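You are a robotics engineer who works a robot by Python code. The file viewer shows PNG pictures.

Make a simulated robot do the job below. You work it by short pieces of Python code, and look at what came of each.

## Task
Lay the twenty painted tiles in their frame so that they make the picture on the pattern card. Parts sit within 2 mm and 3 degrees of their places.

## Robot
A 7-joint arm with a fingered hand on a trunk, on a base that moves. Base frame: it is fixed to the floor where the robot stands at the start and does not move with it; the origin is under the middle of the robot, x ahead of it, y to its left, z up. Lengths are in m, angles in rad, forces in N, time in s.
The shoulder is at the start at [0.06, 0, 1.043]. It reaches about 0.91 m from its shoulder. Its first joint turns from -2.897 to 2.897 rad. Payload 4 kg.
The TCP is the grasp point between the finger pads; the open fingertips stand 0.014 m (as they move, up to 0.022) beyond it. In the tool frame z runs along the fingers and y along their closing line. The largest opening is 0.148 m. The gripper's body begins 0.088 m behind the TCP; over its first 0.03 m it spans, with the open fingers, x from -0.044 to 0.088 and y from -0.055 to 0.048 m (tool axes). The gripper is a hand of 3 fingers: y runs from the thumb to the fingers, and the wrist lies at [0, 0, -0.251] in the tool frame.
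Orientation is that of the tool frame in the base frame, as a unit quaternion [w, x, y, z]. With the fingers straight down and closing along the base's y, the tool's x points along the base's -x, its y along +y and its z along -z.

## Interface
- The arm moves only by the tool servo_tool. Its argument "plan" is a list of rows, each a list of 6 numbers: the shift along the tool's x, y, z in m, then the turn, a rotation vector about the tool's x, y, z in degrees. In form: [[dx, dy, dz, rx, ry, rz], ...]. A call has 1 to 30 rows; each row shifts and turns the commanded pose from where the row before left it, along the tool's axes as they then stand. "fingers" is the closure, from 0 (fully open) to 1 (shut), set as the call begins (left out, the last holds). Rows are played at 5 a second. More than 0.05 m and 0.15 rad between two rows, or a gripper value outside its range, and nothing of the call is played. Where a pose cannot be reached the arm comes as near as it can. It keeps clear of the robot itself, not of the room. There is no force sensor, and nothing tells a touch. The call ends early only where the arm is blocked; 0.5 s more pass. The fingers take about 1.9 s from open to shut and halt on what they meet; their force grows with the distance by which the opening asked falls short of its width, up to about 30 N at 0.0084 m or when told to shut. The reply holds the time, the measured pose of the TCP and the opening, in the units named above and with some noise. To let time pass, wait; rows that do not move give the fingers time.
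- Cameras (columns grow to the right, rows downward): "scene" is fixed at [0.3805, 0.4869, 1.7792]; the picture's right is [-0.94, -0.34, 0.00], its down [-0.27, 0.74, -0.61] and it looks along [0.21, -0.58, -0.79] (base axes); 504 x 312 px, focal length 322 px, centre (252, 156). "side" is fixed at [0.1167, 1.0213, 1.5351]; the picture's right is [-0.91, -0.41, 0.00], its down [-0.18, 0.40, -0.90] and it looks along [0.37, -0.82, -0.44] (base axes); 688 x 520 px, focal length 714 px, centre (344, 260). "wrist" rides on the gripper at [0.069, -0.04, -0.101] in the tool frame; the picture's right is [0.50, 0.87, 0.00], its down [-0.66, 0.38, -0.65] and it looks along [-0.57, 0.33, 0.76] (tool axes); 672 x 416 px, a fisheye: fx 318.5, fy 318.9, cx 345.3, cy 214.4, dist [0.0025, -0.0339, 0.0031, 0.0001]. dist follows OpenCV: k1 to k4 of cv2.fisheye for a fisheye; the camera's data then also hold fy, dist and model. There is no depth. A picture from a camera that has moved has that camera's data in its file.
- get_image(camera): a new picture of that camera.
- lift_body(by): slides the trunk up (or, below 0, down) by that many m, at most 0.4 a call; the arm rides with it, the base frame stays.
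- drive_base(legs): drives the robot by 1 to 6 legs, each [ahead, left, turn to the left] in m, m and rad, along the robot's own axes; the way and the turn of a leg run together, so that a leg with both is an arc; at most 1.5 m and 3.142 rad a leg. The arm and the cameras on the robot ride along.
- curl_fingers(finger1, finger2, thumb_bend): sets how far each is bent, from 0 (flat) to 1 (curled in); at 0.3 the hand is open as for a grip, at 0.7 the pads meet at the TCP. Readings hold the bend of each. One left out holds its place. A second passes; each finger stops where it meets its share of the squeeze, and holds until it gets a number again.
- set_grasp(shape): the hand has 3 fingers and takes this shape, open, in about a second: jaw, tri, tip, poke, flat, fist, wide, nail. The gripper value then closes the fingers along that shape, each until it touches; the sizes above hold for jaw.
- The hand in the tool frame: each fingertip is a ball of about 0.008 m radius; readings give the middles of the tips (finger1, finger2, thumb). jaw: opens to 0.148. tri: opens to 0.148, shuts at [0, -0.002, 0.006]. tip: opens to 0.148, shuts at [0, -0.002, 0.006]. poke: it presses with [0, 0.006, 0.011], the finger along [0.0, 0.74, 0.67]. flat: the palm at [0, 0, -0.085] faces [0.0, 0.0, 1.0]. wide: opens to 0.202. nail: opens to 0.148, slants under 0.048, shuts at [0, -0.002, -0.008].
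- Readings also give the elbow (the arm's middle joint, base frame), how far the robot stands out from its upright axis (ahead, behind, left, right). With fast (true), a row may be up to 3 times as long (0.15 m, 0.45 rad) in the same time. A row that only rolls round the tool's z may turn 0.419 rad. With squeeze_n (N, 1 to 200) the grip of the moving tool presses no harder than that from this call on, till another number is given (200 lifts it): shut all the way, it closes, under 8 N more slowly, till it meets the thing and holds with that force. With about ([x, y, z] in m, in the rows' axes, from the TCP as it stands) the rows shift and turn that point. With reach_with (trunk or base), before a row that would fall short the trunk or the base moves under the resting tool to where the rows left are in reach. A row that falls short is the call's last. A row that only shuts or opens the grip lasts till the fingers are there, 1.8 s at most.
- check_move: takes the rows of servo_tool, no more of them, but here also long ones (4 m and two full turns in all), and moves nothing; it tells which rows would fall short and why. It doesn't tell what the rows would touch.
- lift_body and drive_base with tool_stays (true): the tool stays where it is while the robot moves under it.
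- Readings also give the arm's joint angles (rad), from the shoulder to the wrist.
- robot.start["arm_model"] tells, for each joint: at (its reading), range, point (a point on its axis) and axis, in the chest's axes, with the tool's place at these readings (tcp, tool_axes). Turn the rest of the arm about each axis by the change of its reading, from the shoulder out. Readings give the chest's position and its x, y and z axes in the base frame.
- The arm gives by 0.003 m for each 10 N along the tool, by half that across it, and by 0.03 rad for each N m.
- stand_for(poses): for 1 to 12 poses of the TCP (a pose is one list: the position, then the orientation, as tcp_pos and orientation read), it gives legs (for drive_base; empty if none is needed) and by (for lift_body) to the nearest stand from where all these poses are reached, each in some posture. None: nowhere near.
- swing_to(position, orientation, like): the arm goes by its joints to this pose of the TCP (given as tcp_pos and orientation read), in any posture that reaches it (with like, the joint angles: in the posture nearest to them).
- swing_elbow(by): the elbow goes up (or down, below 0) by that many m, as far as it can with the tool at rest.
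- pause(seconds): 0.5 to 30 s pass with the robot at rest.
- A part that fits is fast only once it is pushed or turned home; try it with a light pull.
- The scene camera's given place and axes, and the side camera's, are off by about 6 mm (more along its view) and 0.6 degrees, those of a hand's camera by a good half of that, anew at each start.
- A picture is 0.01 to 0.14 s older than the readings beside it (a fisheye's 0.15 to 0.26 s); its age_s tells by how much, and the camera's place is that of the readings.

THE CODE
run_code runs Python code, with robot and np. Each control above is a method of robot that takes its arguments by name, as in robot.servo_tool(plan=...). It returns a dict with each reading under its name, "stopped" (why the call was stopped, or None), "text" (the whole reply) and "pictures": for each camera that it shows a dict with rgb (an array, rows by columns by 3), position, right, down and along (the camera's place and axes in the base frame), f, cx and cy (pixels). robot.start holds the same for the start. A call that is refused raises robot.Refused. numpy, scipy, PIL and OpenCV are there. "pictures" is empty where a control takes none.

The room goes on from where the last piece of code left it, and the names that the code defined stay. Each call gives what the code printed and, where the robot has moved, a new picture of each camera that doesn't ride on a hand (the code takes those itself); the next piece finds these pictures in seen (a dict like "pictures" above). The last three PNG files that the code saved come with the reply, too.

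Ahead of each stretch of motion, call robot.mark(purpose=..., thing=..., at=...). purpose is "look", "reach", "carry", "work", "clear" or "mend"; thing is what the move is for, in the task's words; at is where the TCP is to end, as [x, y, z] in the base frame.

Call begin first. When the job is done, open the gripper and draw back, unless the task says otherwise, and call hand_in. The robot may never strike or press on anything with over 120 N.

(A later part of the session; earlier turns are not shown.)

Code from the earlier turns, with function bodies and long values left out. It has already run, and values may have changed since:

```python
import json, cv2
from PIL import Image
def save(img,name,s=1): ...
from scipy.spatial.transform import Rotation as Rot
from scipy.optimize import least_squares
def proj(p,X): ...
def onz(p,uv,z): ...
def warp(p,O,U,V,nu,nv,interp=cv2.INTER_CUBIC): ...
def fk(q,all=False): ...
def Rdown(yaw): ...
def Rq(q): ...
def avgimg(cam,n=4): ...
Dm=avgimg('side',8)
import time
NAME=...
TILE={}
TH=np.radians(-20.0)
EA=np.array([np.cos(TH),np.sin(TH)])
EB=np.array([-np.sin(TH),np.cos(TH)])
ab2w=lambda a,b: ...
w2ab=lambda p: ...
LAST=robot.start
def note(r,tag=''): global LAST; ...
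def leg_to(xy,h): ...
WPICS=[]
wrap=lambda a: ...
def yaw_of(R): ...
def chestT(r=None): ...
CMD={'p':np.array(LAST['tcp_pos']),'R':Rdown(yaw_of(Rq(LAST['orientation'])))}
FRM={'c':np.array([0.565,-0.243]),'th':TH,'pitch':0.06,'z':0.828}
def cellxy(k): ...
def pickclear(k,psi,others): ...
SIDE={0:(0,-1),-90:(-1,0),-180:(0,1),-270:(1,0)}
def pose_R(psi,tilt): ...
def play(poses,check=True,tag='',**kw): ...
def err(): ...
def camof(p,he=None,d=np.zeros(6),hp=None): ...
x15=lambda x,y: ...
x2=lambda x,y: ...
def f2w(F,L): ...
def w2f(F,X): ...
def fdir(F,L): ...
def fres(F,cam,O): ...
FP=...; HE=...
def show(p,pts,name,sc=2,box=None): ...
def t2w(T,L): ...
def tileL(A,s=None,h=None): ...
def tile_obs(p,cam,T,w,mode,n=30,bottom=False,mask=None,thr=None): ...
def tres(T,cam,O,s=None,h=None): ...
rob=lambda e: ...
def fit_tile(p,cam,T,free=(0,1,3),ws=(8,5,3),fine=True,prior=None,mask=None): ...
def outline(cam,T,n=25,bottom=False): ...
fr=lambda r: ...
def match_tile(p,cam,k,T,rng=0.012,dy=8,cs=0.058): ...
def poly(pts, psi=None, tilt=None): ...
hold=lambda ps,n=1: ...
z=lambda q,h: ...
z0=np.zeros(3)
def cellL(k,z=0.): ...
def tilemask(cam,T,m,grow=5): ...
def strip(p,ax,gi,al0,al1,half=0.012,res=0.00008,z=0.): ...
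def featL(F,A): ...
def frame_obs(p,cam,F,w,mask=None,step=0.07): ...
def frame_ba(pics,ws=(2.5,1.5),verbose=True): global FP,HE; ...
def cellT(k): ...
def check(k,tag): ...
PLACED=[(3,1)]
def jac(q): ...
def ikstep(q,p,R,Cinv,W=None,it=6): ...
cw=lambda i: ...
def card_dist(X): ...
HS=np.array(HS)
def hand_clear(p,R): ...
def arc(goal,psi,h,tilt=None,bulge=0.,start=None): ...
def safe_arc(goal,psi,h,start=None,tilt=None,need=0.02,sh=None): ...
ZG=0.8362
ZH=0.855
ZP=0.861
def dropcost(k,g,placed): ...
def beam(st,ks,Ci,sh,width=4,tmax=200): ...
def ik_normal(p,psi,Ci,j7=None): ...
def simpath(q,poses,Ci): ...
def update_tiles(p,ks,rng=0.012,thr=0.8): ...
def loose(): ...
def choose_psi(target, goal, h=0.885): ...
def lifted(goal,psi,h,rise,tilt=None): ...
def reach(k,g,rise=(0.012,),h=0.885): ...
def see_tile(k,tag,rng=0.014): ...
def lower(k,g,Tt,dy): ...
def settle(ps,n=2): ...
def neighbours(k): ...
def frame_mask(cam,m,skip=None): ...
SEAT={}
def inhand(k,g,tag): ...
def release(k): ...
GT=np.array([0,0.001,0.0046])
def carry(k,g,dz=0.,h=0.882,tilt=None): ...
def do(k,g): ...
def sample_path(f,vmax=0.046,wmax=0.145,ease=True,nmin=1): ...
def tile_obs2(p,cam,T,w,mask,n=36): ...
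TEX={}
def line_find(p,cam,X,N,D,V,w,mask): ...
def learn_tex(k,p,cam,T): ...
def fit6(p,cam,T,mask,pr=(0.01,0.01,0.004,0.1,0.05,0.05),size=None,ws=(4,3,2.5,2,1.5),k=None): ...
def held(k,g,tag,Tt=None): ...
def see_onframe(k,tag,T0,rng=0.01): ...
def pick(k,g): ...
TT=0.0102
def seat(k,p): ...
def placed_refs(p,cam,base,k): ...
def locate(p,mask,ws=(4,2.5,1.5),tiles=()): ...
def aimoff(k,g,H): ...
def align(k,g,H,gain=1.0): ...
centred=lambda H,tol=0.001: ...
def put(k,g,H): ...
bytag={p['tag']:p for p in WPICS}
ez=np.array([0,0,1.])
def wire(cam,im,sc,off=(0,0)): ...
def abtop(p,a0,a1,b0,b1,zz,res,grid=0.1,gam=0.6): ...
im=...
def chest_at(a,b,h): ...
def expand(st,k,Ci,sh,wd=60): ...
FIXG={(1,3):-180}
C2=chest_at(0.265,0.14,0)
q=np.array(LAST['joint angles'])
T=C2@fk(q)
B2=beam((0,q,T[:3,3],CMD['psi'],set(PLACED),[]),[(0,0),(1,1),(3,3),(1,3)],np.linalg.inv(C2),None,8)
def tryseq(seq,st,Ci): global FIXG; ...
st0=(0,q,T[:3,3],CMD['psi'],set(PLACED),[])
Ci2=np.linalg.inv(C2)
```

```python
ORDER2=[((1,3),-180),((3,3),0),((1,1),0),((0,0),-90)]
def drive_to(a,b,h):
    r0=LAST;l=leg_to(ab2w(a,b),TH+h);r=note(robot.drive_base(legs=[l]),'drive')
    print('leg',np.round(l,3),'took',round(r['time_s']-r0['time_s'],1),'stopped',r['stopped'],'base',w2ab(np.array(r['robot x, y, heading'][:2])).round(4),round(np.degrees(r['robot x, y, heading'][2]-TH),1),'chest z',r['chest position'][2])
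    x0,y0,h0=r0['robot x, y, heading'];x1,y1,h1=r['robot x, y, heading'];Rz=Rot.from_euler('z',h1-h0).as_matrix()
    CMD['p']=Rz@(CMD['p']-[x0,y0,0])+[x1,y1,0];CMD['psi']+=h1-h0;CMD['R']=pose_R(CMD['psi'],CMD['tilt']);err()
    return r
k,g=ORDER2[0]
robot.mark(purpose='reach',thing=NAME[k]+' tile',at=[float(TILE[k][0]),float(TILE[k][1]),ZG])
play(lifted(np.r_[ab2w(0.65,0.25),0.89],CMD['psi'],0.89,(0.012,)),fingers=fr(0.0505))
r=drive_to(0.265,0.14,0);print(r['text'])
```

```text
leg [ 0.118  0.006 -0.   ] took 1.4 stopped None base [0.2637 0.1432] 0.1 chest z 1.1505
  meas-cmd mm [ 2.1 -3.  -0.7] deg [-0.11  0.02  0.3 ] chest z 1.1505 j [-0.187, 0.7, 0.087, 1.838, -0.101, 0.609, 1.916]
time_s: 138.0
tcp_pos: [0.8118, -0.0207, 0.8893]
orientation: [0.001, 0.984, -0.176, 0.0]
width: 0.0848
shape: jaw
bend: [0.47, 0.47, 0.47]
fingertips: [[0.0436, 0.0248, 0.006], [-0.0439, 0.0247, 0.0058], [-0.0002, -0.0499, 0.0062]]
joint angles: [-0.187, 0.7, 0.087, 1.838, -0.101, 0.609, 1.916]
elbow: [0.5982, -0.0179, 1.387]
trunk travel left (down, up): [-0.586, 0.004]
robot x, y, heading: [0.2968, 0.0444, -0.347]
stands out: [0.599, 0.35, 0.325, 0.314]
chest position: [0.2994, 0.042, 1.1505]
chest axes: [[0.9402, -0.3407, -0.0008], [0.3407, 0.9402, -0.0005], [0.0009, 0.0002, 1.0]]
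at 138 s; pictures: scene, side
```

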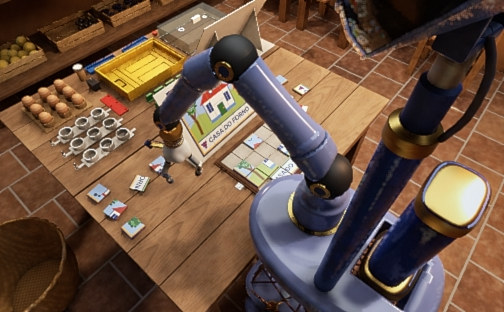

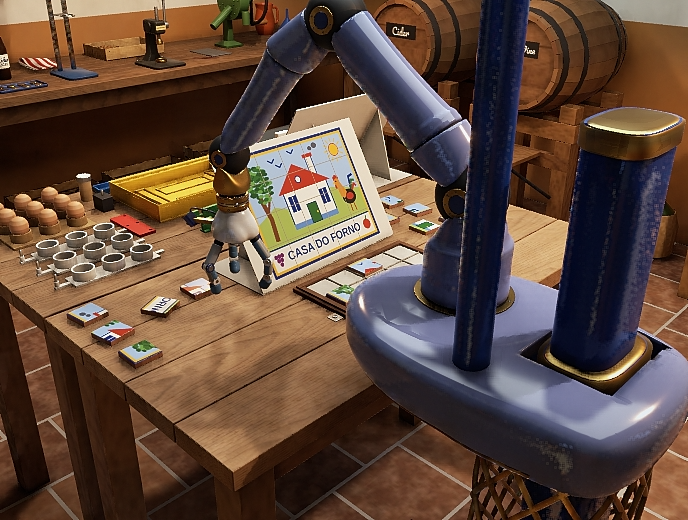

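```python
def resync():
    CMD['p']=np.array(LAST['tcp_pos']);CMD['psi']+=wrap(yaw_of(Rq(LAST['orientation']))-CMD['psi']);CMD['R']=pose_R(CMD['psi'],CMD['tilt'])
resync()
def pick(k,g,rise=(0.012,),h=0.885):
    ok,T,Tt,dy,p,im1=reach(k,g,rise,h)
    if not ok or np.abs(Tt[:2]).max()>0.015: save(im1,'a.png',2);print('CHECK');return None
    ok,T,Tt,dy,p,im2=lower(k,g,Tt,dy);print('   tips',LAST['fingertips'])
    if not ok or np.abs(Tt[:2]-GT[:2]).max()>0.003: save(im2,'a.png',2);print('CHECK');return None
    learn_tex(k,p,camof(p),T)
    return Tt,im2
res_=pick(k,g,(),0.88)
if res_:
    save(res_[1],'a.png',2)
    tgt=FP['th']+np.radians(g);goal=z(f2w(FP,cellL(k)),ZP);f=safe_arc(goal,CMD['psi']+wrap(tgt-CMD['psi']),0.882,start=(CMD['p']+[0,0,0.008],CMD['psi'],z0))
    for s in np.linspace(0,1,15): q_,a_,t_=f(s);print(w2ab(q_).round(3),q_[2].round(3),round(hand_clear(q_,Rdown(a_)),3),np.linalg.norm(q_[:2]-(chestT()@[0.06,0,0,1])[:2]).round(3))
```

```text
meas-cmd mm [ 0.6 -1.9  0.3] deg [-0.13 -0.09  0.1 ] chest z 1.1517 j [-0.183, 1.04, 0.054, 1.244, -0.066, 0.857, 1.859]
(1, 3) right roof match 0.85 ([36, 21, 36, 32], 0.21, 0, None) moved [3.1 3.1] z 0.8308 tool [ 0.4 -6.2 24.8] yaw -179.38
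  meas-cmd mm [-0.  -1.4  0.8] deg [-0.16 -0.2   0.06] chest z 1.1521 j [-0.18, 1.087, 0.084, 1.218, -0.103, 0.836, 1.885]
(1, 3) right roof match 0.75 ([32, 20, 35, 33], 0.23, 0, None) moved [0.1 0.3] z 0.8306 tool [-0.3  1.1  4.6] yaw -179.99
   tips [[0.0436, 0.0248, 0.006], [-0.0439, 0.0247, 0.0058], [-0.0002, -0.0499, 0.0062]]
[0.891 0.273] 0.843 0.03 0.58
[0.887 0.271] 0.855 0.029 0.576
[0.865 0.259] 0.865 0.022 0.552
[0.829 0.237] 0.871 0.005 0.512
[0.785 0.207] 0.876 -0.01 0.464
[0.74  0.172] 0.879 0.022 0.415
[0.699 0.133] 0.881 0.059 0.372
[0.665 0.092] 0.882 0.089 0.342
[0.642 0.051] 0.883 0.11 0.328
[0.629 0.012] 0.884 0.121 0.329
[ 0.626 -0.023] 0.884 0.124 0.341
[ 0.628 -0.052] 0.882 0.121 0.359
[ 0.634 -0.074] 0.878 0.114 0.375
[ 0.639 -0.087] 0.871 0.107 0.386
[ 0.639 -0.089] 0.861 0.103 0.388
at 141 s; pictures: scene, side, a.png
```

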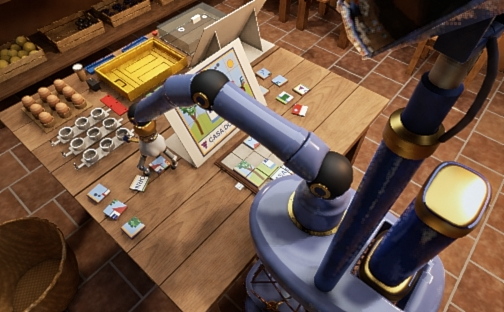

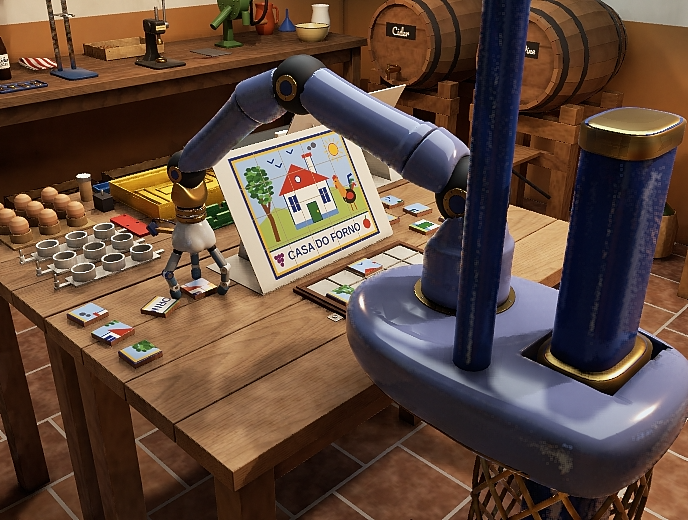

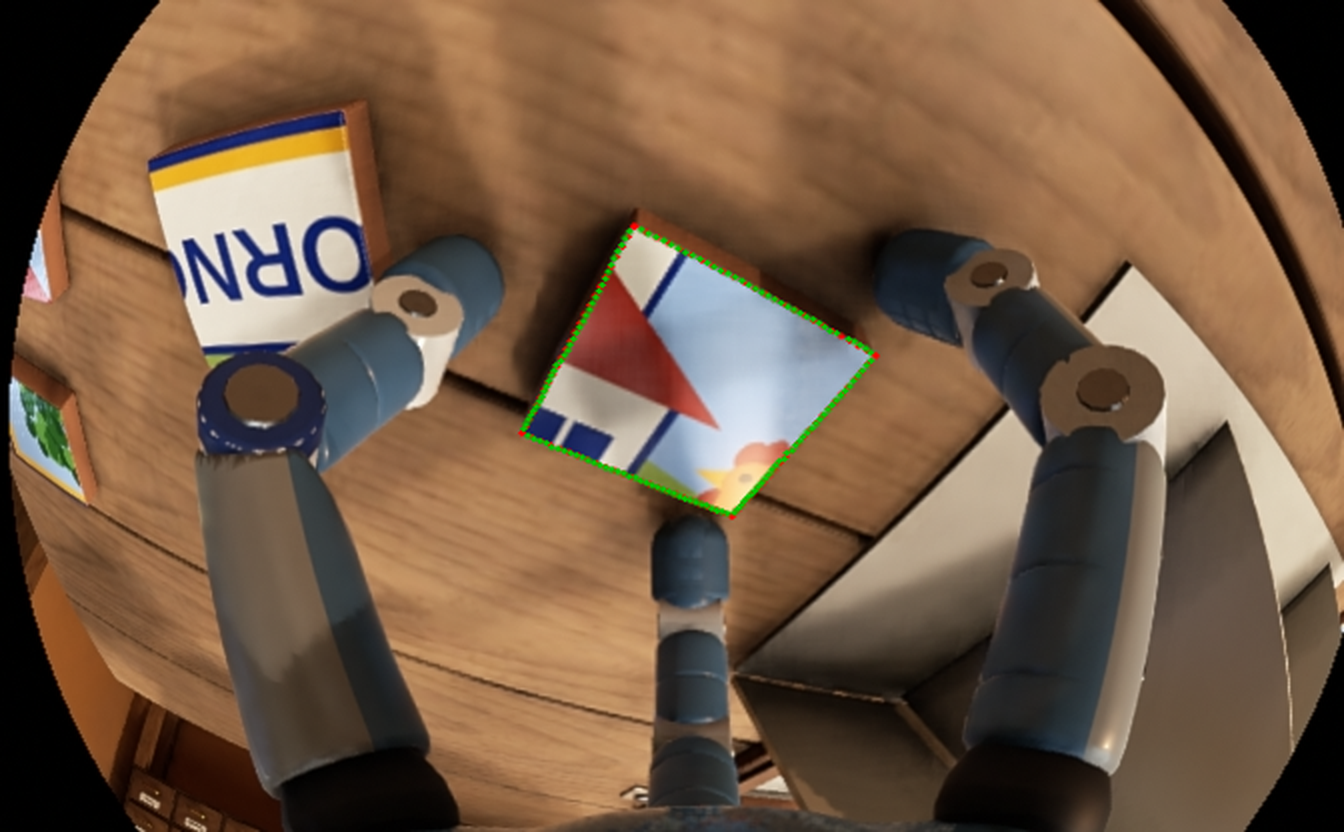

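```python
old_safe=safe_arc
f=old_safe(np.r_[cellxy((2,3)),ZP],FP['th']-np.pi/2,0.885,start=(np.array([0.8295,-0.003,0.8448]),np.radians(-210.5),z0),sh=ab2w(0.207,0.134))
print('earlier carry, least card clearance',min(hand_clear(f(s)[0],Rdown(f(s)[1])) for s in np.linspace(0,1,60)))
def arc2(goal,psi,h,c1,c2,tilt=None,start=None,turn=(0.,1.)):
    p0,a0,t0=start or (CMD['p'].copy(),CMD['psi'],CMD['tilt'].copy());goal=np.array(goal,float);t1=t0 if tilt is None else np.array(tilt)
    def f(s):
        u=np.clip((s-0.03)/0.94,0,1);u=u*u*(3-2*u)
        base=p0[2]+(goal[2]-p0[2])*s;top_=max(h-0.5*(p0[2]+goal[2]),0)
        q=p0+(goal-p0)*u;q[2]=base+top_*(1-abs(2*s-1)**3);q[:2]+=3*u*(1-u)**2*c1+3*u*u*(1-u)*c2
        v=np.clip((u-turn[0])/(turn[1]-turn[0]),0,1)
        return q,a0+(psi-a0)*v,t0+(t1-t0)*v
    return f
def path_stats(f,sh,n=33):
    P=[f(s) for s in np.linspace(0,1,n)];Q=np.array([x[0] for x in P]);A=np.array([x[1] for x in P])
    c,s=np.cos(A)[:,None],np.sin(A)[:,None];x=-HS[None,:,0];y=HS[None,:,1]
    X=np.stack([Q[:,0:1]+c*x-s*y,Q[:,1:2]+s*x+c*y,Q[:,2:3]-HS[None,:,2]],-1)
    cs=(card_dist(X.reshape(-1,3)).reshape(n,-1)-HS[:,3]).min(1);ds=np.linalg.norm(Q[:,:2]-sh,axis=1)
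    return cs,ds,np.linalg.norm(np.diff(Q,axis=0),axis=1).sum()
def safe_arc(goal,psi,h,start=None,tilt=None,need=0.028,sh=None):
    sh=(chestT()@[0.06,0,0,1])[:2] if sh is None else sh;rg=np.random.RandomState(1);best=None
    def cost(x):
        f=arc2(goal,psi,h,x[:2],x[2:4],tilt,start,(np.clip(x[4],0,0.4),1-np.clip(x[5],0,0.4)));cs,ds,L=path_stats(f,sh)
        w=np.linspace(0,1,len(cs));lim=np.minimum(need,np.minimum(cs[0]-0.001+0.05*w,cs[-1]-0.001+0.05*(1-w)))
        v=max((lim-cs).max(),0)+max(min(0.305,ds[0],ds[-1])-0.002-ds.min(),0)+max(ds.max()-max(0.64,ds[0],ds[-1])-0.001,0)
        return L+0.3*np.abs(x[:4]).sum()+0.1*np.abs(x[4:]).sum()+30*v,v,f
    x=np.zeros(6);b=cost(x)
    if b[1]>0:
        for it in range(420):
            y=x+rg.randn(6)*np.array([1,1,1,1,2,2])*0.06*(0.08**(it/420))*(rg.rand(6)<0.6);y[4:]=y[4:].clip(0,0.4);c=cost(y)
            if c[0]<b[0]: x,b=y,c
    if b[1]>0.003: raise RuntimeError('no clear path %.3f'%b[1])
    return b[2]
t0=time.time();f=safe_arc(goal,CMD['psi']+wrap(tgt-CMD['psi']),0.882,start=(CMD['p']+[0,0,0.008],CMD['psi'],z0));print(time.time()-t0)
for q_,a_,t_ in sample_path(f): print(w2ab(q_).round(3),q_[2].round(3),round(hand_clear(q_,Rdown(a_)),3),np.linalg.norm(q_[:2]-(chestT()@[0.06,0,0,1])[:2]).round(3))
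```

```text
earlier carry, least card clearance 0.020104741562552028
0.4509859085083008
[0.877 0.277] 0.86 0.038 0.568
[0.834 0.285] 0.87 0.051 0.528
[0.79 0.28] 0.876 0.034 0.484
[0.752 0.256] 0.879 0.029 0.441
[0.727 0.219] 0.881 0.035 0.408
[0.71  0.177] 0.882 0.049 0.386
[0.699 0.133] 0.883 0.06 0.373
[0.69  0.089] 0.883 0.068 0.367
[0.682 0.044] 0.884 0.075 0.368
[ 0.672 -0.   ] 0.884 0.083 0.374
[ 0.66  -0.044] 0.882 0.093 0.381
[ 0.646 -0.077] 0.877 0.102 0.387
[ 0.639 -0.089] 0.866 0.104 0.388
[ 0.639 -0.089] 0.861 0.103 0.388
at 141 s; pictures: none, as the robot has not moved
```

```python
locate.__defaults__=((6,4,2.5,1.5),())
H=carry(k,g);good,H=put(k,g,H);print(good)
```

```text
meas-cmd mm [ 0.3 -1.1  1.1] deg [-0.02 -0.11  0.05] chest z 1.1514 j [0.731, 0.648, 0.119, 2.11, -0.188, 0.394, 1.117]
(1, 3) frame (115, 0.14, 423, 0.37, [-0.3, 0.5, -0.4, 0.3, 0.7, -1.0]) tile 0.66 ([26, 19, 16, 31], 0.24, 161, 0.11) 
   off mm [ 0.17 -0.66 25.5 ] yaw -0.32 tilt [1.6 0.2] tool [-0.5  2.8  5.3] hand z 0.8611 w 0.0568
  meas-cmd mm [-1.4 -0.1  1.2] deg [-0.02 -0.11 -0.39] chest z 1.1514 j [0.724, 0.656, 0.113, 2.117, -0.19, 0.379, 1.121]
(1, 3) frame (108, 0.16, 439, 0.4, [0.4, 0.6, -0.9, 0.5, 1.3, -1.1]) tile 0.64 ([26, 19, 12, 28], 0.21, 153, 0.12) 
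   off mm [-1.03  1.53 20.7 ] yaw -0.39 tilt [1.1 0.3] tool [-0.5  2.8  5.6] hand z 0.8565 w 0.0563
   aim error [-1.03  0.33]
  meas-cmd mm [-0.4 -1.6  1.7] deg [ 0.    0.   -0.12] chest z 1.1514 j [0.728, 0.656, 0.117, 2.114, -0.192, 0.382, 1.114]
(1, 3) frame (113, 0.15, 442, 0.39, [-0.4, 0.6, -0.1, 0.3, 0.4, -0.9]) tile 0.66 ([26, 17, 14, 31], 0.22, 166, 0.11) 
   off mm [-0.15  0.69 21.35] yaw 0.18 tilt [1.5 0.6] tool [-0.5  2.8  5.6] hand z 0.8572 w 0.0569
   aim error [-0.15 -0.51]
(1, 3) frame (91, 0.11, 389, 0.33, [-0.4, 0.7, -0.1, 0.2, 0.3, -1.0]) tile 0.65 ([29, 29, 32, 28], 0.25, 165, 0.15) 
   off mm [ 0.26 -0.12  9.28] yaw -0.47 tilt [0.8 0.6] tool [-0.1  3.7 17.9] hand z 0.8574
   t 149.9 SEATED
   seat (array([0.75, 0.14]), np.float64(-0.28))
True
at 150 s; pictures: scene, side, a.png
```

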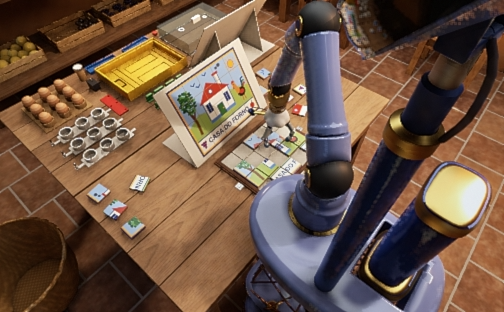

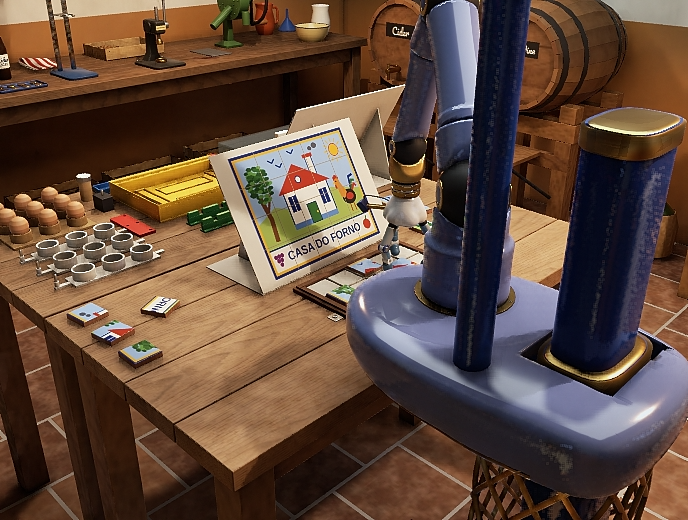

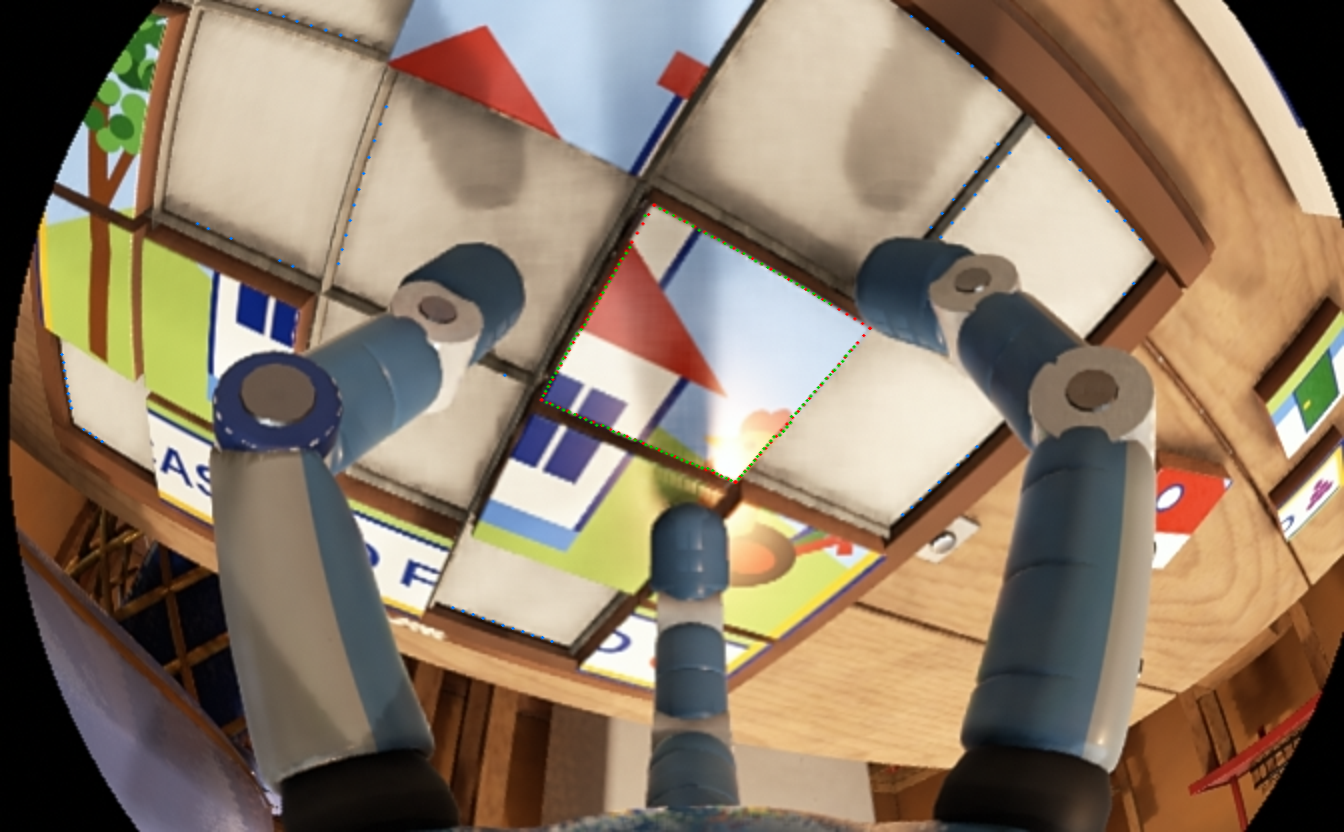

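```python
for o in[(3,3),(1,1),(0,3)]: pass
update_tiles(bytag['hov13'] if 'hov13' in bytag else [p for p in WPICS if p['tag']=='hov13'][0],[(3,3),(1,1),(0,0)],0.008,0.8)
k,g=ORDER2[1];good=do(k,g);print(good)
```

```text
seen (3, 3) ORN 0.93 [-4.  -0.5] 0.0
   seen (0, 0) tree top 0.87 [-1.7 -1.5] -1.0
  meas-cmd mm [0.5 0.2 1.2] deg [ 0.1   0.24 -0.35] chest z 1.1514 j [-0.291, 1.121, 0.188, 1.087, -0.206, 0.955, 1.6]
(3, 3) ORN match 0.86 ([36, 34, 36, 32], 0.12, 0, None) moved [ 1.2 -0.2] z 0.8308 tool [ 0.7 -0.2 25.1] yaw -0.36
  meas-cmd mm [ 0.9 -1.4  1.2] deg [-0.01  0.11  0.01] chest z 1.1515 j [-0.298, 1.161, 0.18, 1.073, -0.206, 0.925, 1.602]
(3, 3) ORN match 0.84 ([32, 34, 36, 31], 0.11, 0, None) moved [-0.2 -0.3] z 0.8307 tool [-0.3  0.1  4.4] yaw -0.34
   tips [[0.0435, 0.0255, 0.0059], [-0.0432, 0.0254, 0.0055], [0.0007, -0.0493, 0.0067]]
  meas-cmd mm [-0.8 -0.6  1.2] deg [ 0.25  0.07 -0.18] chest z 1.1517 j [1.484, 0.653, 0.66, 2.407, -1.119, 0.426, -1.41]
(3, 3) frame (82, 0.13, 329, 0.19, [0.3, -1.3, -0.2, 0.4, -0.2, -0.2]) tile 0.86 ([19, 29, 25, 26], 0.24, 311, 0.13) 
   off mm [-0.18 -0.99 27.17] yaw 0.18 tilt [-0.3 -0.3] tool [0.7 3.7 4.2] hand z 0.8616 w 0.0554
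  meas-cmd mm [-0.9  0.   1.4] deg [0.25 0.07 0.  ] chest z 1.1517 j [1.464, 0.663, 0.637, 2.405, -1.143, 0.414, -1.388]
(3, 3) frame (84, 0.13, 338, 0.2, [0.4, -1.0, -0.3, 0.8, -0.8, -0.8]) tile 0.87 ([19, 29, 24, 29], 0.23, 313, 0.14) 
   off mm [-0.34 -1.11 22.31] yaw 0.14 tilt [-0.3 -0.1] tool [0.8 3.7 4.1] hand z 0.8567 w 0.0554
   aim error [-0.34  0.09]
(3, 3) frame (79, 0.09, 425, 0.21, [0.4, -1.0, -0.4, 0.4, -1.3, -0.6]) tile 0.88 ([35, 29, 28, 35], 0.17, 334, 0.16) 
   off mm [-0.44  0.11 10.39] yaw 0.61 tilt [ 0. -0.] tool [ 0.8  4.9 16.2] hand z 0.8568
   t 163.9 SEATED
   seat (array([-0.34,  0.18]), np.float64(0.6))
True
at 164 s; pictures: scene, side, b.png, a.png
```

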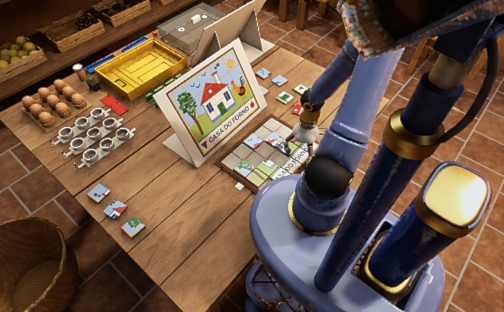

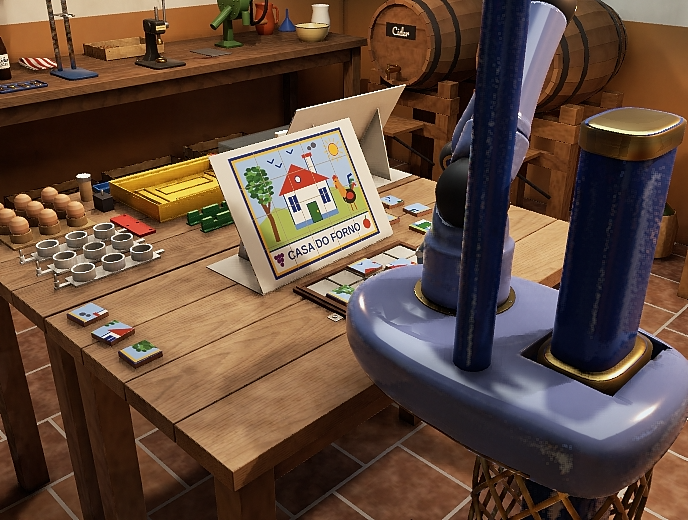

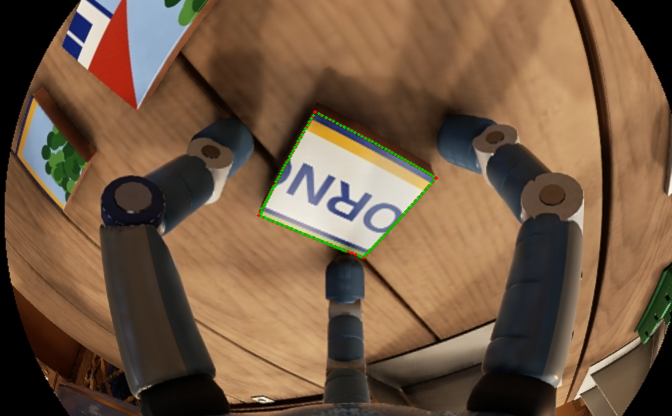

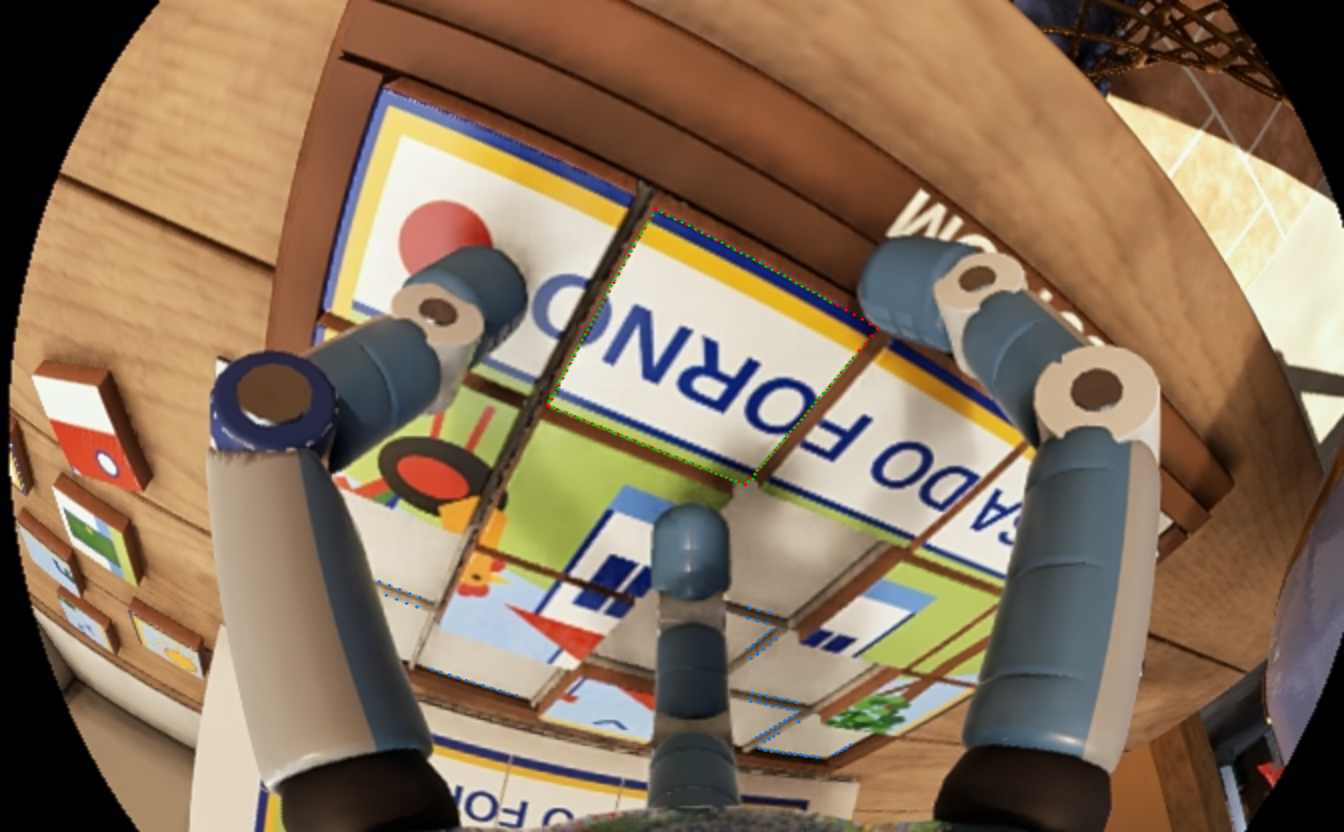

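```python
bytag={p['tag']:p for p in WPICS};update_tiles(bytag['hov33'],[(1,1),(0,0)],0.008,0.85)
k,g=ORDER2[2];print(np.linalg.norm(TILE[k][:2]-(chestT()@[0.06,0,0,1])[:2]));good=do(k,g);print(good)
```

```text
seen (0, 0) tree top 0.96 [1.3 0.6] 1.0
0.6406515979146081
  meas-cmd mm [ 1.2 -1.4  0.3] deg [ 0.01  0.16 -0.01] chest z 1.1526 j [-0.389, 1.333, 0.534, 0.724, -0.562, 1.185, 0.571]
(1, 1) left roof match 0.83 ([36, 35, 32, 31], 0.17, 0, None) moved [-2.7 -1.2] z 0.8293 tool [-0.4 -4.4 25.3] yaw -0.77
  meas-cmd mm [ 0.5 -3.   0.8] deg [ 0.06 -0.25 -0.05] chest z 1.1526 j [-0.379, 1.337, 0.52, 0.789, -0.567, 1.115, 0.604]
(1, 1) left roof match 0.83 ([35, 36, 33, 26], 0.24, 0, None) moved [-1.2  0.1] z 0.83 tool [1.4 0.4 4.5] yaw -0.39
   tips [[0.0441, 0.0249, 0.0051], [-0.0425, 0.0259, 0.006], [-0.0007, -0.0491, 0.0045]]
  meas-cmd mm [-2.  -1.6  0.8] deg [ 0.32 -0.17 -0.06] chest z 1.1521 j [0.974, 0.709, 0.702, 2.304, -1.061, 0.496, -0.963]
(1, 1) frame (123, 0.12, 557, 0.45, [-0.8, 0.2, -0.3, 0.1, -1.5, 0.6]) tile 0.97 ([22, 29, 16, 14], 0.2, 158, 0.14) 
   off mm [-1.37 -4.   27.17] yaw -0.68 tilt [-0.7 -0.3] tool [0.4 0.5 3.8] hand z 0.8613 w 0.0584
  meas-cmd mm [-0.8 -1.2  0.7] deg [ 0.06  0.34 -0.27] chest z 1.1521 j [0.946, 0.721, 0.686, 2.297, -1.077, 0.497, -0.944]
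(1, 1) frame (110, 0.11, 515, 0.41, [0.1, -0.1, -0.0, 0.4, -1.5, 0.9]) tile 0.96 ([22, 28, 13, 19], 0.22, 162, 0.12) 
   off mm [ 1.42 -1.15 23.05] yaw -0.42 tilt [-0.7  0.6] tool [0.2 0.5 3.7] hand z 0.857 w 0.0591
   aim error [1.42 0.05]
  meas-cmd mm [-1.  -1.   1.2] deg [ 0.21 -0.15  0.09] chest z 1.1521 j [0.953, 0.719, 0.686, 2.306, -1.084, 0.485, -0.951]
(1, 1) frame (110, 0.13, 524, 0.42, [-0.2, -0.1, -0.2, 0.4, -1.3, 0.1]) tile 0.96 ([21, 26, 14, 18], 0.26, 161, 0.16) 
   off mm [-0.24 -0.69 22.67] yaw 0.28 tilt [-0.6  0.2] tool [0.2 0.8 3.8] hand z 0.8567 w 0.0591
   aim error [-0.24  0.51]
(1, 1) frame (95, 0.15, 563, 0.43, [0.1, -0.2, -0.3, -0.7, -1.5, 0.4]) tile 0.96 ([36, 33, 28, 21], 0.18, 164, 0.2) 
   off mm [0.2  0.36 9.75] yaw -0.19 tilt [ 0.1 -0.3] tool [ 0.1  1.7 16.8] hand z 0.8568
   t 177.7 SEATED
   seat (array([-0.03,  0.18]), np.float64(-0.26))
True
at 178 s; pictures: scene, side, b.png, a.png
```

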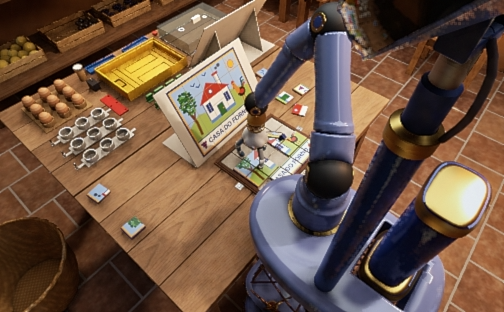

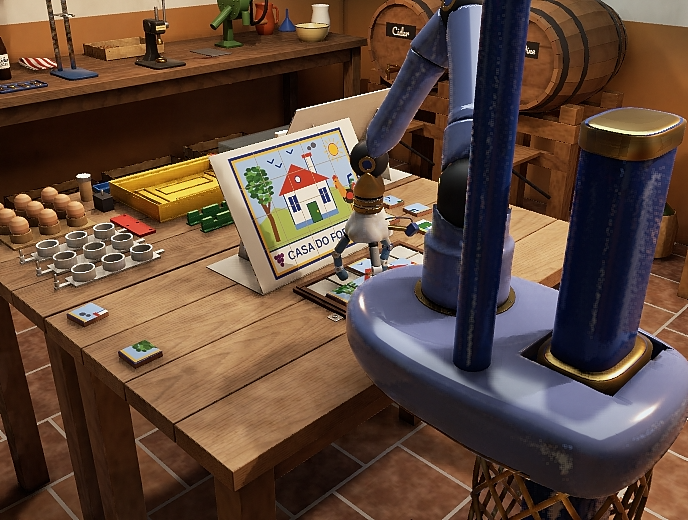

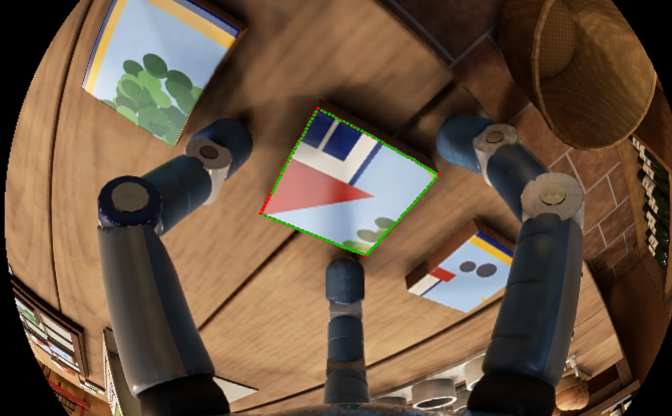

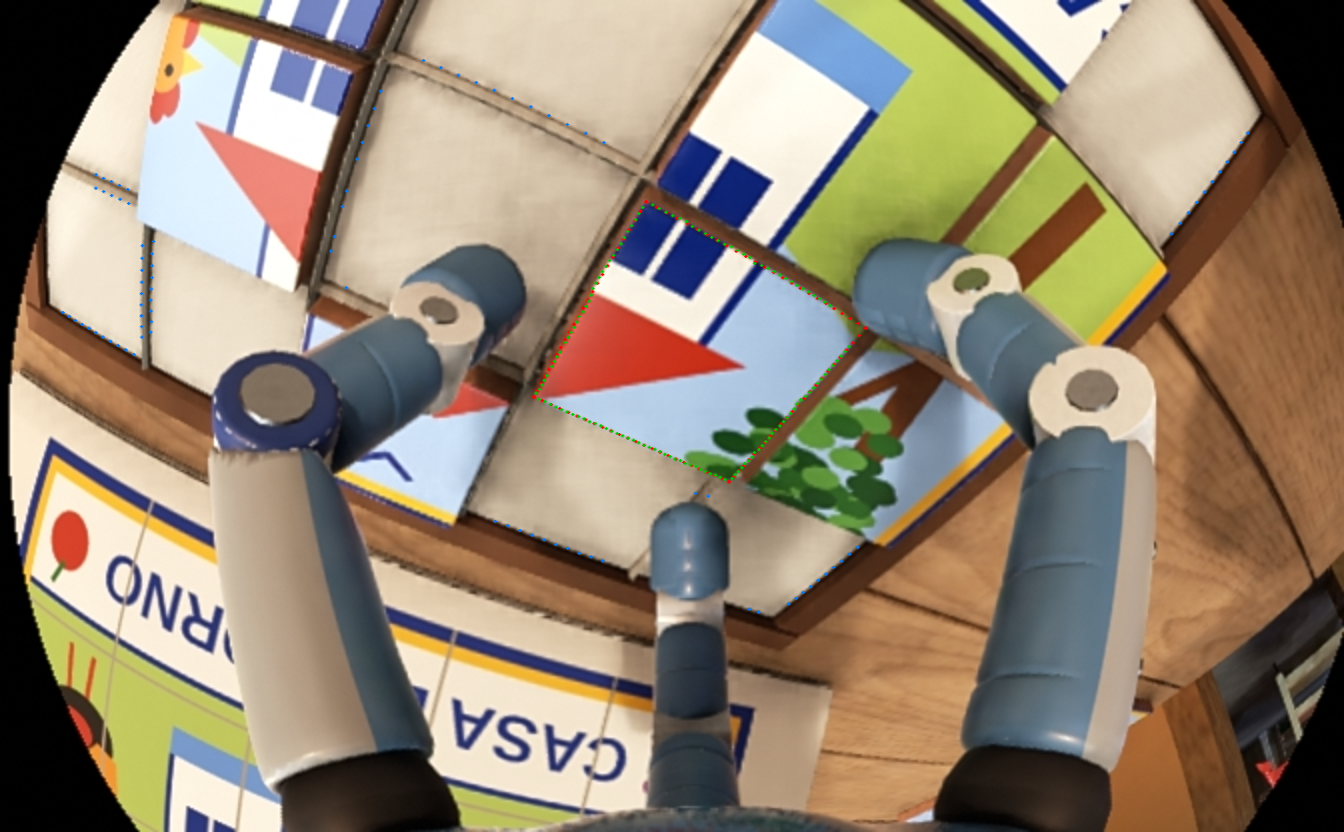

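```python
from scipy.sparse import lil_matrix
def tile_feats(p,cam,o,T,w,m,ne=16,nt=80):
    ob=tile_obs2(p,cam,T,w,m,n=ne);Ls=tileL(ob[:,:3]);uv=ob[:,3:5];nr=ob[:,5:7];ty=np.zeros(len(Ls))
    if o in TEX:
        L,N,D,V=[a[::max(1,len(TEX[o][0])//nt)] for a in TEX[o]];z_=t2w(T,np.zeros(3));u,n,ok,st=line_find(p,cam,t2w(T,L),t2w(T,N)-z_,t2w(T,D)-z_,V,w,m)
        Ls=np.vstack([Ls,L[ok]]);uv=np.vstack([uv,u[ok]]);nr=np.vstack([nr,n[ok]]);ty=np.r_[ty,np.ones(ok.sum())]
    return Ls,uv,nr,ty
def joint(tags=('rel',),ws=(2.5,1.5),perz=False,apply=True):
    global TT
    pics=[p for p in WPICS if p['tag'][:3] in tags or p['tag'] in('chk31','mend34','mend23','final')];ks=list(PLACED);n=len(pics)
    def present(p):
        i=[id(x) for x in WPICS].index(id(p));tg=[x['tag'] for x in WPICS[:i+1]]
        return [k for k in ks if ('rel%d%d'%k in tg and (k!=(3,4) or 'mend34' in tg)) or (k==(3,1) and 'chk31' in tg)]
    X=np.array([[*SEAT[k][:2],SEAT[k][3],0] for k in ks]);tt=TT;Dd=np.array([p['d'] for p in pics])
    mkT=lambda x,tt:np.array([x[0],x[1],FP['z']+tt+x[3],x[2],0,0])
    for w in ws:
        OB=[]
        for p,d in zip(pics,Dd):
            cam=camof(p,HE,d);m=p['mask'] if p['tag']!='mend23' else tilemask(cam,p['T'],p['mask'],11)
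            OB.append((frame_obs(p,cam,FP,w,p['fmask']),[(ks.index(k),)+tile_feats(p,cam,k,mkT(X[ks.index(k)],tt),w,m) for k in present(p) if np.linalg.norm(cellT(k)[:3]-cam['position'])<0.24]))
        def res(x,sp=False):
            D_=x[:6*n].reshape(n,6);X_=x[6*n:-1].reshape(-1,4);o=[];cols=[]
            for i,(p,d,(O,TO)) in enumerate(zip(pics,D_,OB)):
                cam=camof(p,HE,d);ci=list(range(6*i,6*i+6));o.append(np.r_[d/np.array([.0007]*3+[.0015]*3),rob(fres(FP,cam,O)/0.4)*np.where(O[:,3]==5,0.3,0.7)]);cols.append(ci)
                for j,L,uv,nr,ty in TO:
                    o.append(rob(((proj(cam,t2w(mkT(X_[j],x[-1]),L))-uv)*nr).sum(1)/0.4)*0.45);cols.append(ci+list(range(6*n+4*j,6*n+4*j+4))+[len(x)-1])
            for j in range(len(ks)): o.append([X_[j,3]/(0.002 if perz else 0.00002)]);cols.append([6*n+4*j+3])
            if sp:
                S=lil_matrix((sum(map(len,o)),len(x)),dtype=np.int8);r=0
                for a,c in zip(o,cols): S[r:r+len(a),c]=1;r+=len(a)
                return S
            return np.concatenate(o)
        x0=np.r_[Dd.ravel(),X.ravel(),tt];s=least_squares(res,x0,jac_sparsity=res(x0,True),x_scale=0.001,max_nfev=15)
        Dd=s.x[:6*n].reshape(n,6);X=s.x[6*n:-1].reshape(-1,4);tt=s.x[-1]
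    print('TT',tt)
    for j,k in enumerate(ks):
        T=mkT(X[j],tt);e=[(((proj(camof(p,HE,d),t2w(T,t[1]))-t[2])*t[3]).sum(1),t[4]) for p,d,(O,TO) in zip(pics,Dd,OB) for t in TO if t[0]==j];ty=np.concatenate([a[1] for a in e]);e=np.concatenate([a[0] for a in e])
        print(k,NAME[k],((w2f(FP,T[:3])-cellL(k))*1000).round(2),round(np.degrees(wrap(T[3]-FP['th'])),2),'res',np.median(np.abs(e[ty==0])).round(2),np.median(np.abs(e[ty==1])).round(2),len(e))
        if apply: SEAT[k]=T
    if apply:
        TT=tt
        for p,d in zip(pics,Dd): p['d']=d
t0=time.time();joint();print(time.time()-t0)
```

```text
TT 0.010524320354202197
(3, 1) ASA [ 0.19 -0.08 10.53] 0.37 res 0.21 0.14 635
(2, 3) right wall [ 0.14  0.15 10.53] -0.04 res 0.31 0.09 1164
(3, 2) DO F [-0.71  0.01 10.53] 0.12 res 0.29 0.15 542
(2, 4) rooster [-0.27 -0.54 10.52] 0.08 res 0.2 0.12 519
(0, 2) bird and roof top [-0.28  0.9  10.53] 0.01 res 0.35 0.12 504
(1, 0) tree crown [-0.07  0.04 10.52] 0.28 res 0.27 0.2 475
(2, 0) tree trunk [-0.17  0.63 10.53] 0.01 res 0.31 0.17 375
(3, 4) apple [-0.47  0.16 10.52] 0.32 res 0.25 0.18 219
(2, 1) left wall [ 0.55  0.36 10.52] 0.38 res 0.47 0.11 370
(1, 3) right roof [ 0.9   0.14 10.52] -0.28 res 0.51 0.13 454
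(3, 3) ORN [-0.47  0.18 10.52] 0.61 res 0.2 0.14 146
(1, 1) left roof [-0.16  0.12 10.52] -0.41 res 0.27 0.19 142
9.679678440093994
at 178 s; pictures: none, as the robot has not moved
```

```python
def put(k,g,H):
    if not H['ok'] or np.abs(H['off'][:2]).max()>0.008: save(H['im'],'a.png',2);print('CHECK');return False,H
    H=align(k,g,H);tol=0.00115
    for i in range(2):
        if H['ok'] and not centred(H,tol) and np.abs(H['aim']).max()<0.003: H=align(k,g,H,0.75)
    if not centred(H,0.0012): save(H['im'],'a.png',2);print('CHECK');return False,H
    good,im=release(k);save(im,'a.png')
    if good: print('   seat',seat(k,WPICS[-1]))
    return good,H
bytag={p['tag']:p for p in WPICS};update_tiles(bytag['hov11'],[(0,0),(0,3)],0.008,0.85)
k,g=ORDER2[3];good=do(k,g);print(good)
```

```text
seen (0, 0) tree top 0.93 [ 2.8 -1. ] 1.0
   seen (0, 3) smoke 0.93 [-1.   0.2] 0.0
  meas-cmd mm [-1.5 -0.8  1.3] deg [-0.13 -0.09 -0.45] chest z 1.152 j [-0.22, 1.147, 0.771, 1.356, -0.867, 0.986, -0.405]
(0, 0) tree top match 0.96 ([34, 34, 35, 36], 0.09, 0, None) moved [-2.9  0.3] z 0.8308 tool [ 3.   0.7 24.9] yaw 89.56
  meas-cmd mm [ 0.1 -0.6  0.4] deg [-0.13 -0.09 -0.01] chest z 1.152 j [-0.232, 1.18, 0.749, 1.353, -0.883, 0.953, -0.394]
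(0, 0) tree top match 0.95 ([36, 36, 33, 36], 0.08, 0, None) moved [0.2 1.1] z 0.8305 tool [0.9 1.  4.3] yaw 89.48
   tips [[0.0437, 0.0255, 0.0062], [-0.044, 0.0251, 0.0063], [-0.0001, -0.0508, 0.0059]]
  meas-cmd mm [-1.6 -0.8  0.5] deg [ 0.09  0.07 -0.03] chest z 1.1524 j [0.489, 0.668, 0.407, 2.161, -0.628, 0.428, 0.428]
(0, 0) frame (44, 0.09, 350, 0.18, [-0.5, 0.8, 1.6, -1.3, 1.6, 0.6]) tile 0.84 ([35, 25, 18, 21], 0.17, 269, 0.1) 
   off mm [-0.55 -0.17 27.66] yaw -0.56 tilt [0.  0.4] tool [0.2 3.4 4.4] hand z 0.8623 w 0.0558
  meas-cmd mm [-0.8 -0.7  1.1] deg [ 0.09  0.07 -0.02] chest z 1.1525 j [0.478, 0.681, 0.393, 2.162, -0.641, 0.412, 0.431]
(0, 0) frame (36, 0.07, 443, 0.19, [-0.8, 0.7, -0.8, -0.1, -1.0, -0.0]) tile 0.84 ([35, 25, 17, 21], 0.18, 268, 0.08) 
   off mm [-1.64 -0.02 21.11] yaw -0.13 tilt [0.1 0.9] tool [0.3 3.4 4.2] hand z 0.8556 w 0.0561
   aim error [-0.44 -0.02]
(0, 0) frame (42, 0.08, 358, 0.24, [-0.7, 0.8, -0.6, -0.1, -0.9, -0.1]) tile 0.9 ([33, 28, 30, 35], 0.18, 272, 0.12) 
   off mm [-0.37  0.27 10.38] yaw 0.02 tilt [-0.1  0. ] tool [ 0.5  4.5 15.4] hand z 0.856
   t 190.1 SEATED
   seat (array([-0.42,  0.34]), np.float64(0.04))
True
at 190 s; pictures: scene, side, b.png, a.png
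```

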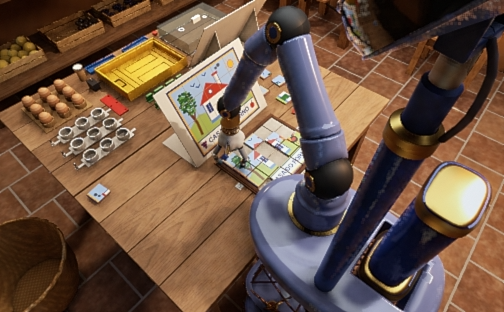

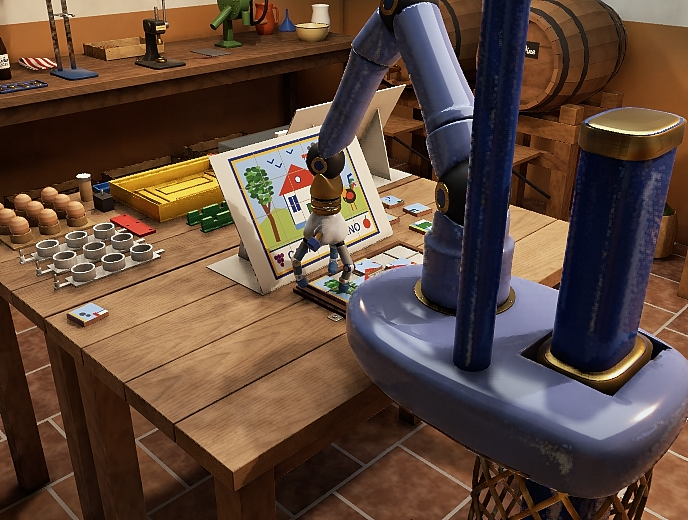

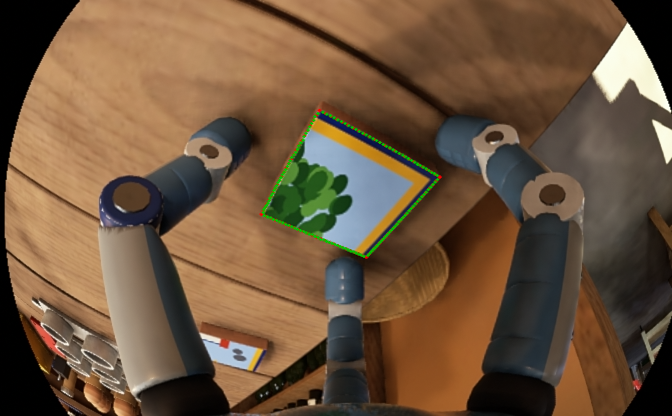

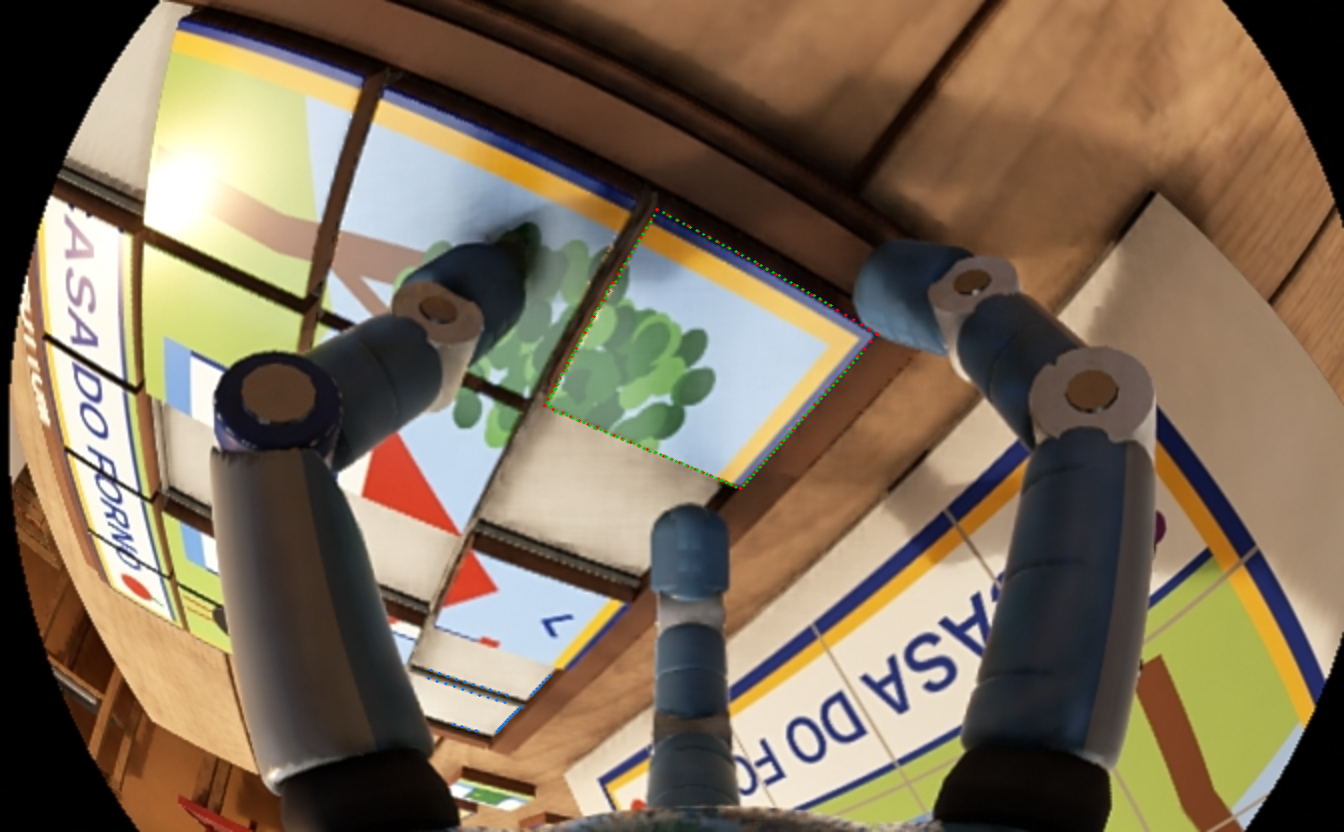

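```python
D4=avgimg('side',3);S4=avgimg('scene',3)
C=chestT();base=C[:3,3]*[1,1,0];ex=C[:3,0];ey=C[:3,1]
def wire2(cam,im,sc,off):
    for x0,c in[(0.0,(0,255,255)),(-0.03,(0,255,0)),(-0.06,(255,0,255))]:
        for y0 in(0.10,0.13):
            X=base+x0*ex+y0*ey+np.linspace(0.3,0.86,5)[:,None]*ez
            cv2.polylines(im,[((proj(cam,X)-off)*sc).astype(np.int32)],False,c,1)
q=(255*(D4['rgb'][400:520,420:620]/255.)**0.6).astype(np.uint8);a=np.array(Image.fromarray(q).resize((1000,600),Image.BICUBIC));wire2(D4,a,5,(420,400))
q=(255*(S4['rgb'][222:312,215:365]/255.)**0.55).astype(np.uint8);b=np.array(Image.fromarray(q).resize((1000,600),Image.BICUBIC));wire2(S4,b,1000/150,(215,222))
save(np.vstack([a,b]),'a.png')
p=[p for p in WPICS if p['tag']=='rel13'][0];cam=camof(p,HE,p['d']);q=dict(p);q['rgb']=(255*(p['rgb']/255.)**0.55).astype(np.uint8);im=show(q,[],None,5,(0,230,260,416));wire2(cam,im,5,(0,230))
for x0,c in[(0.0,(0,255,255)),(-0.03,(0,255,0)),(-0.06,(255,0,255))]:
    X=base+x0*ex-0.12*ey+np.linspace(0.6,0.86,9)[:,None]*ez;cv2.polylines(im,[((proj(cam,X)-(0,230))*5).astype(np.int32)],False,c,1)
save(im,'b.png')
```

```text
at 190 s; pictures: a.png, b.png
```

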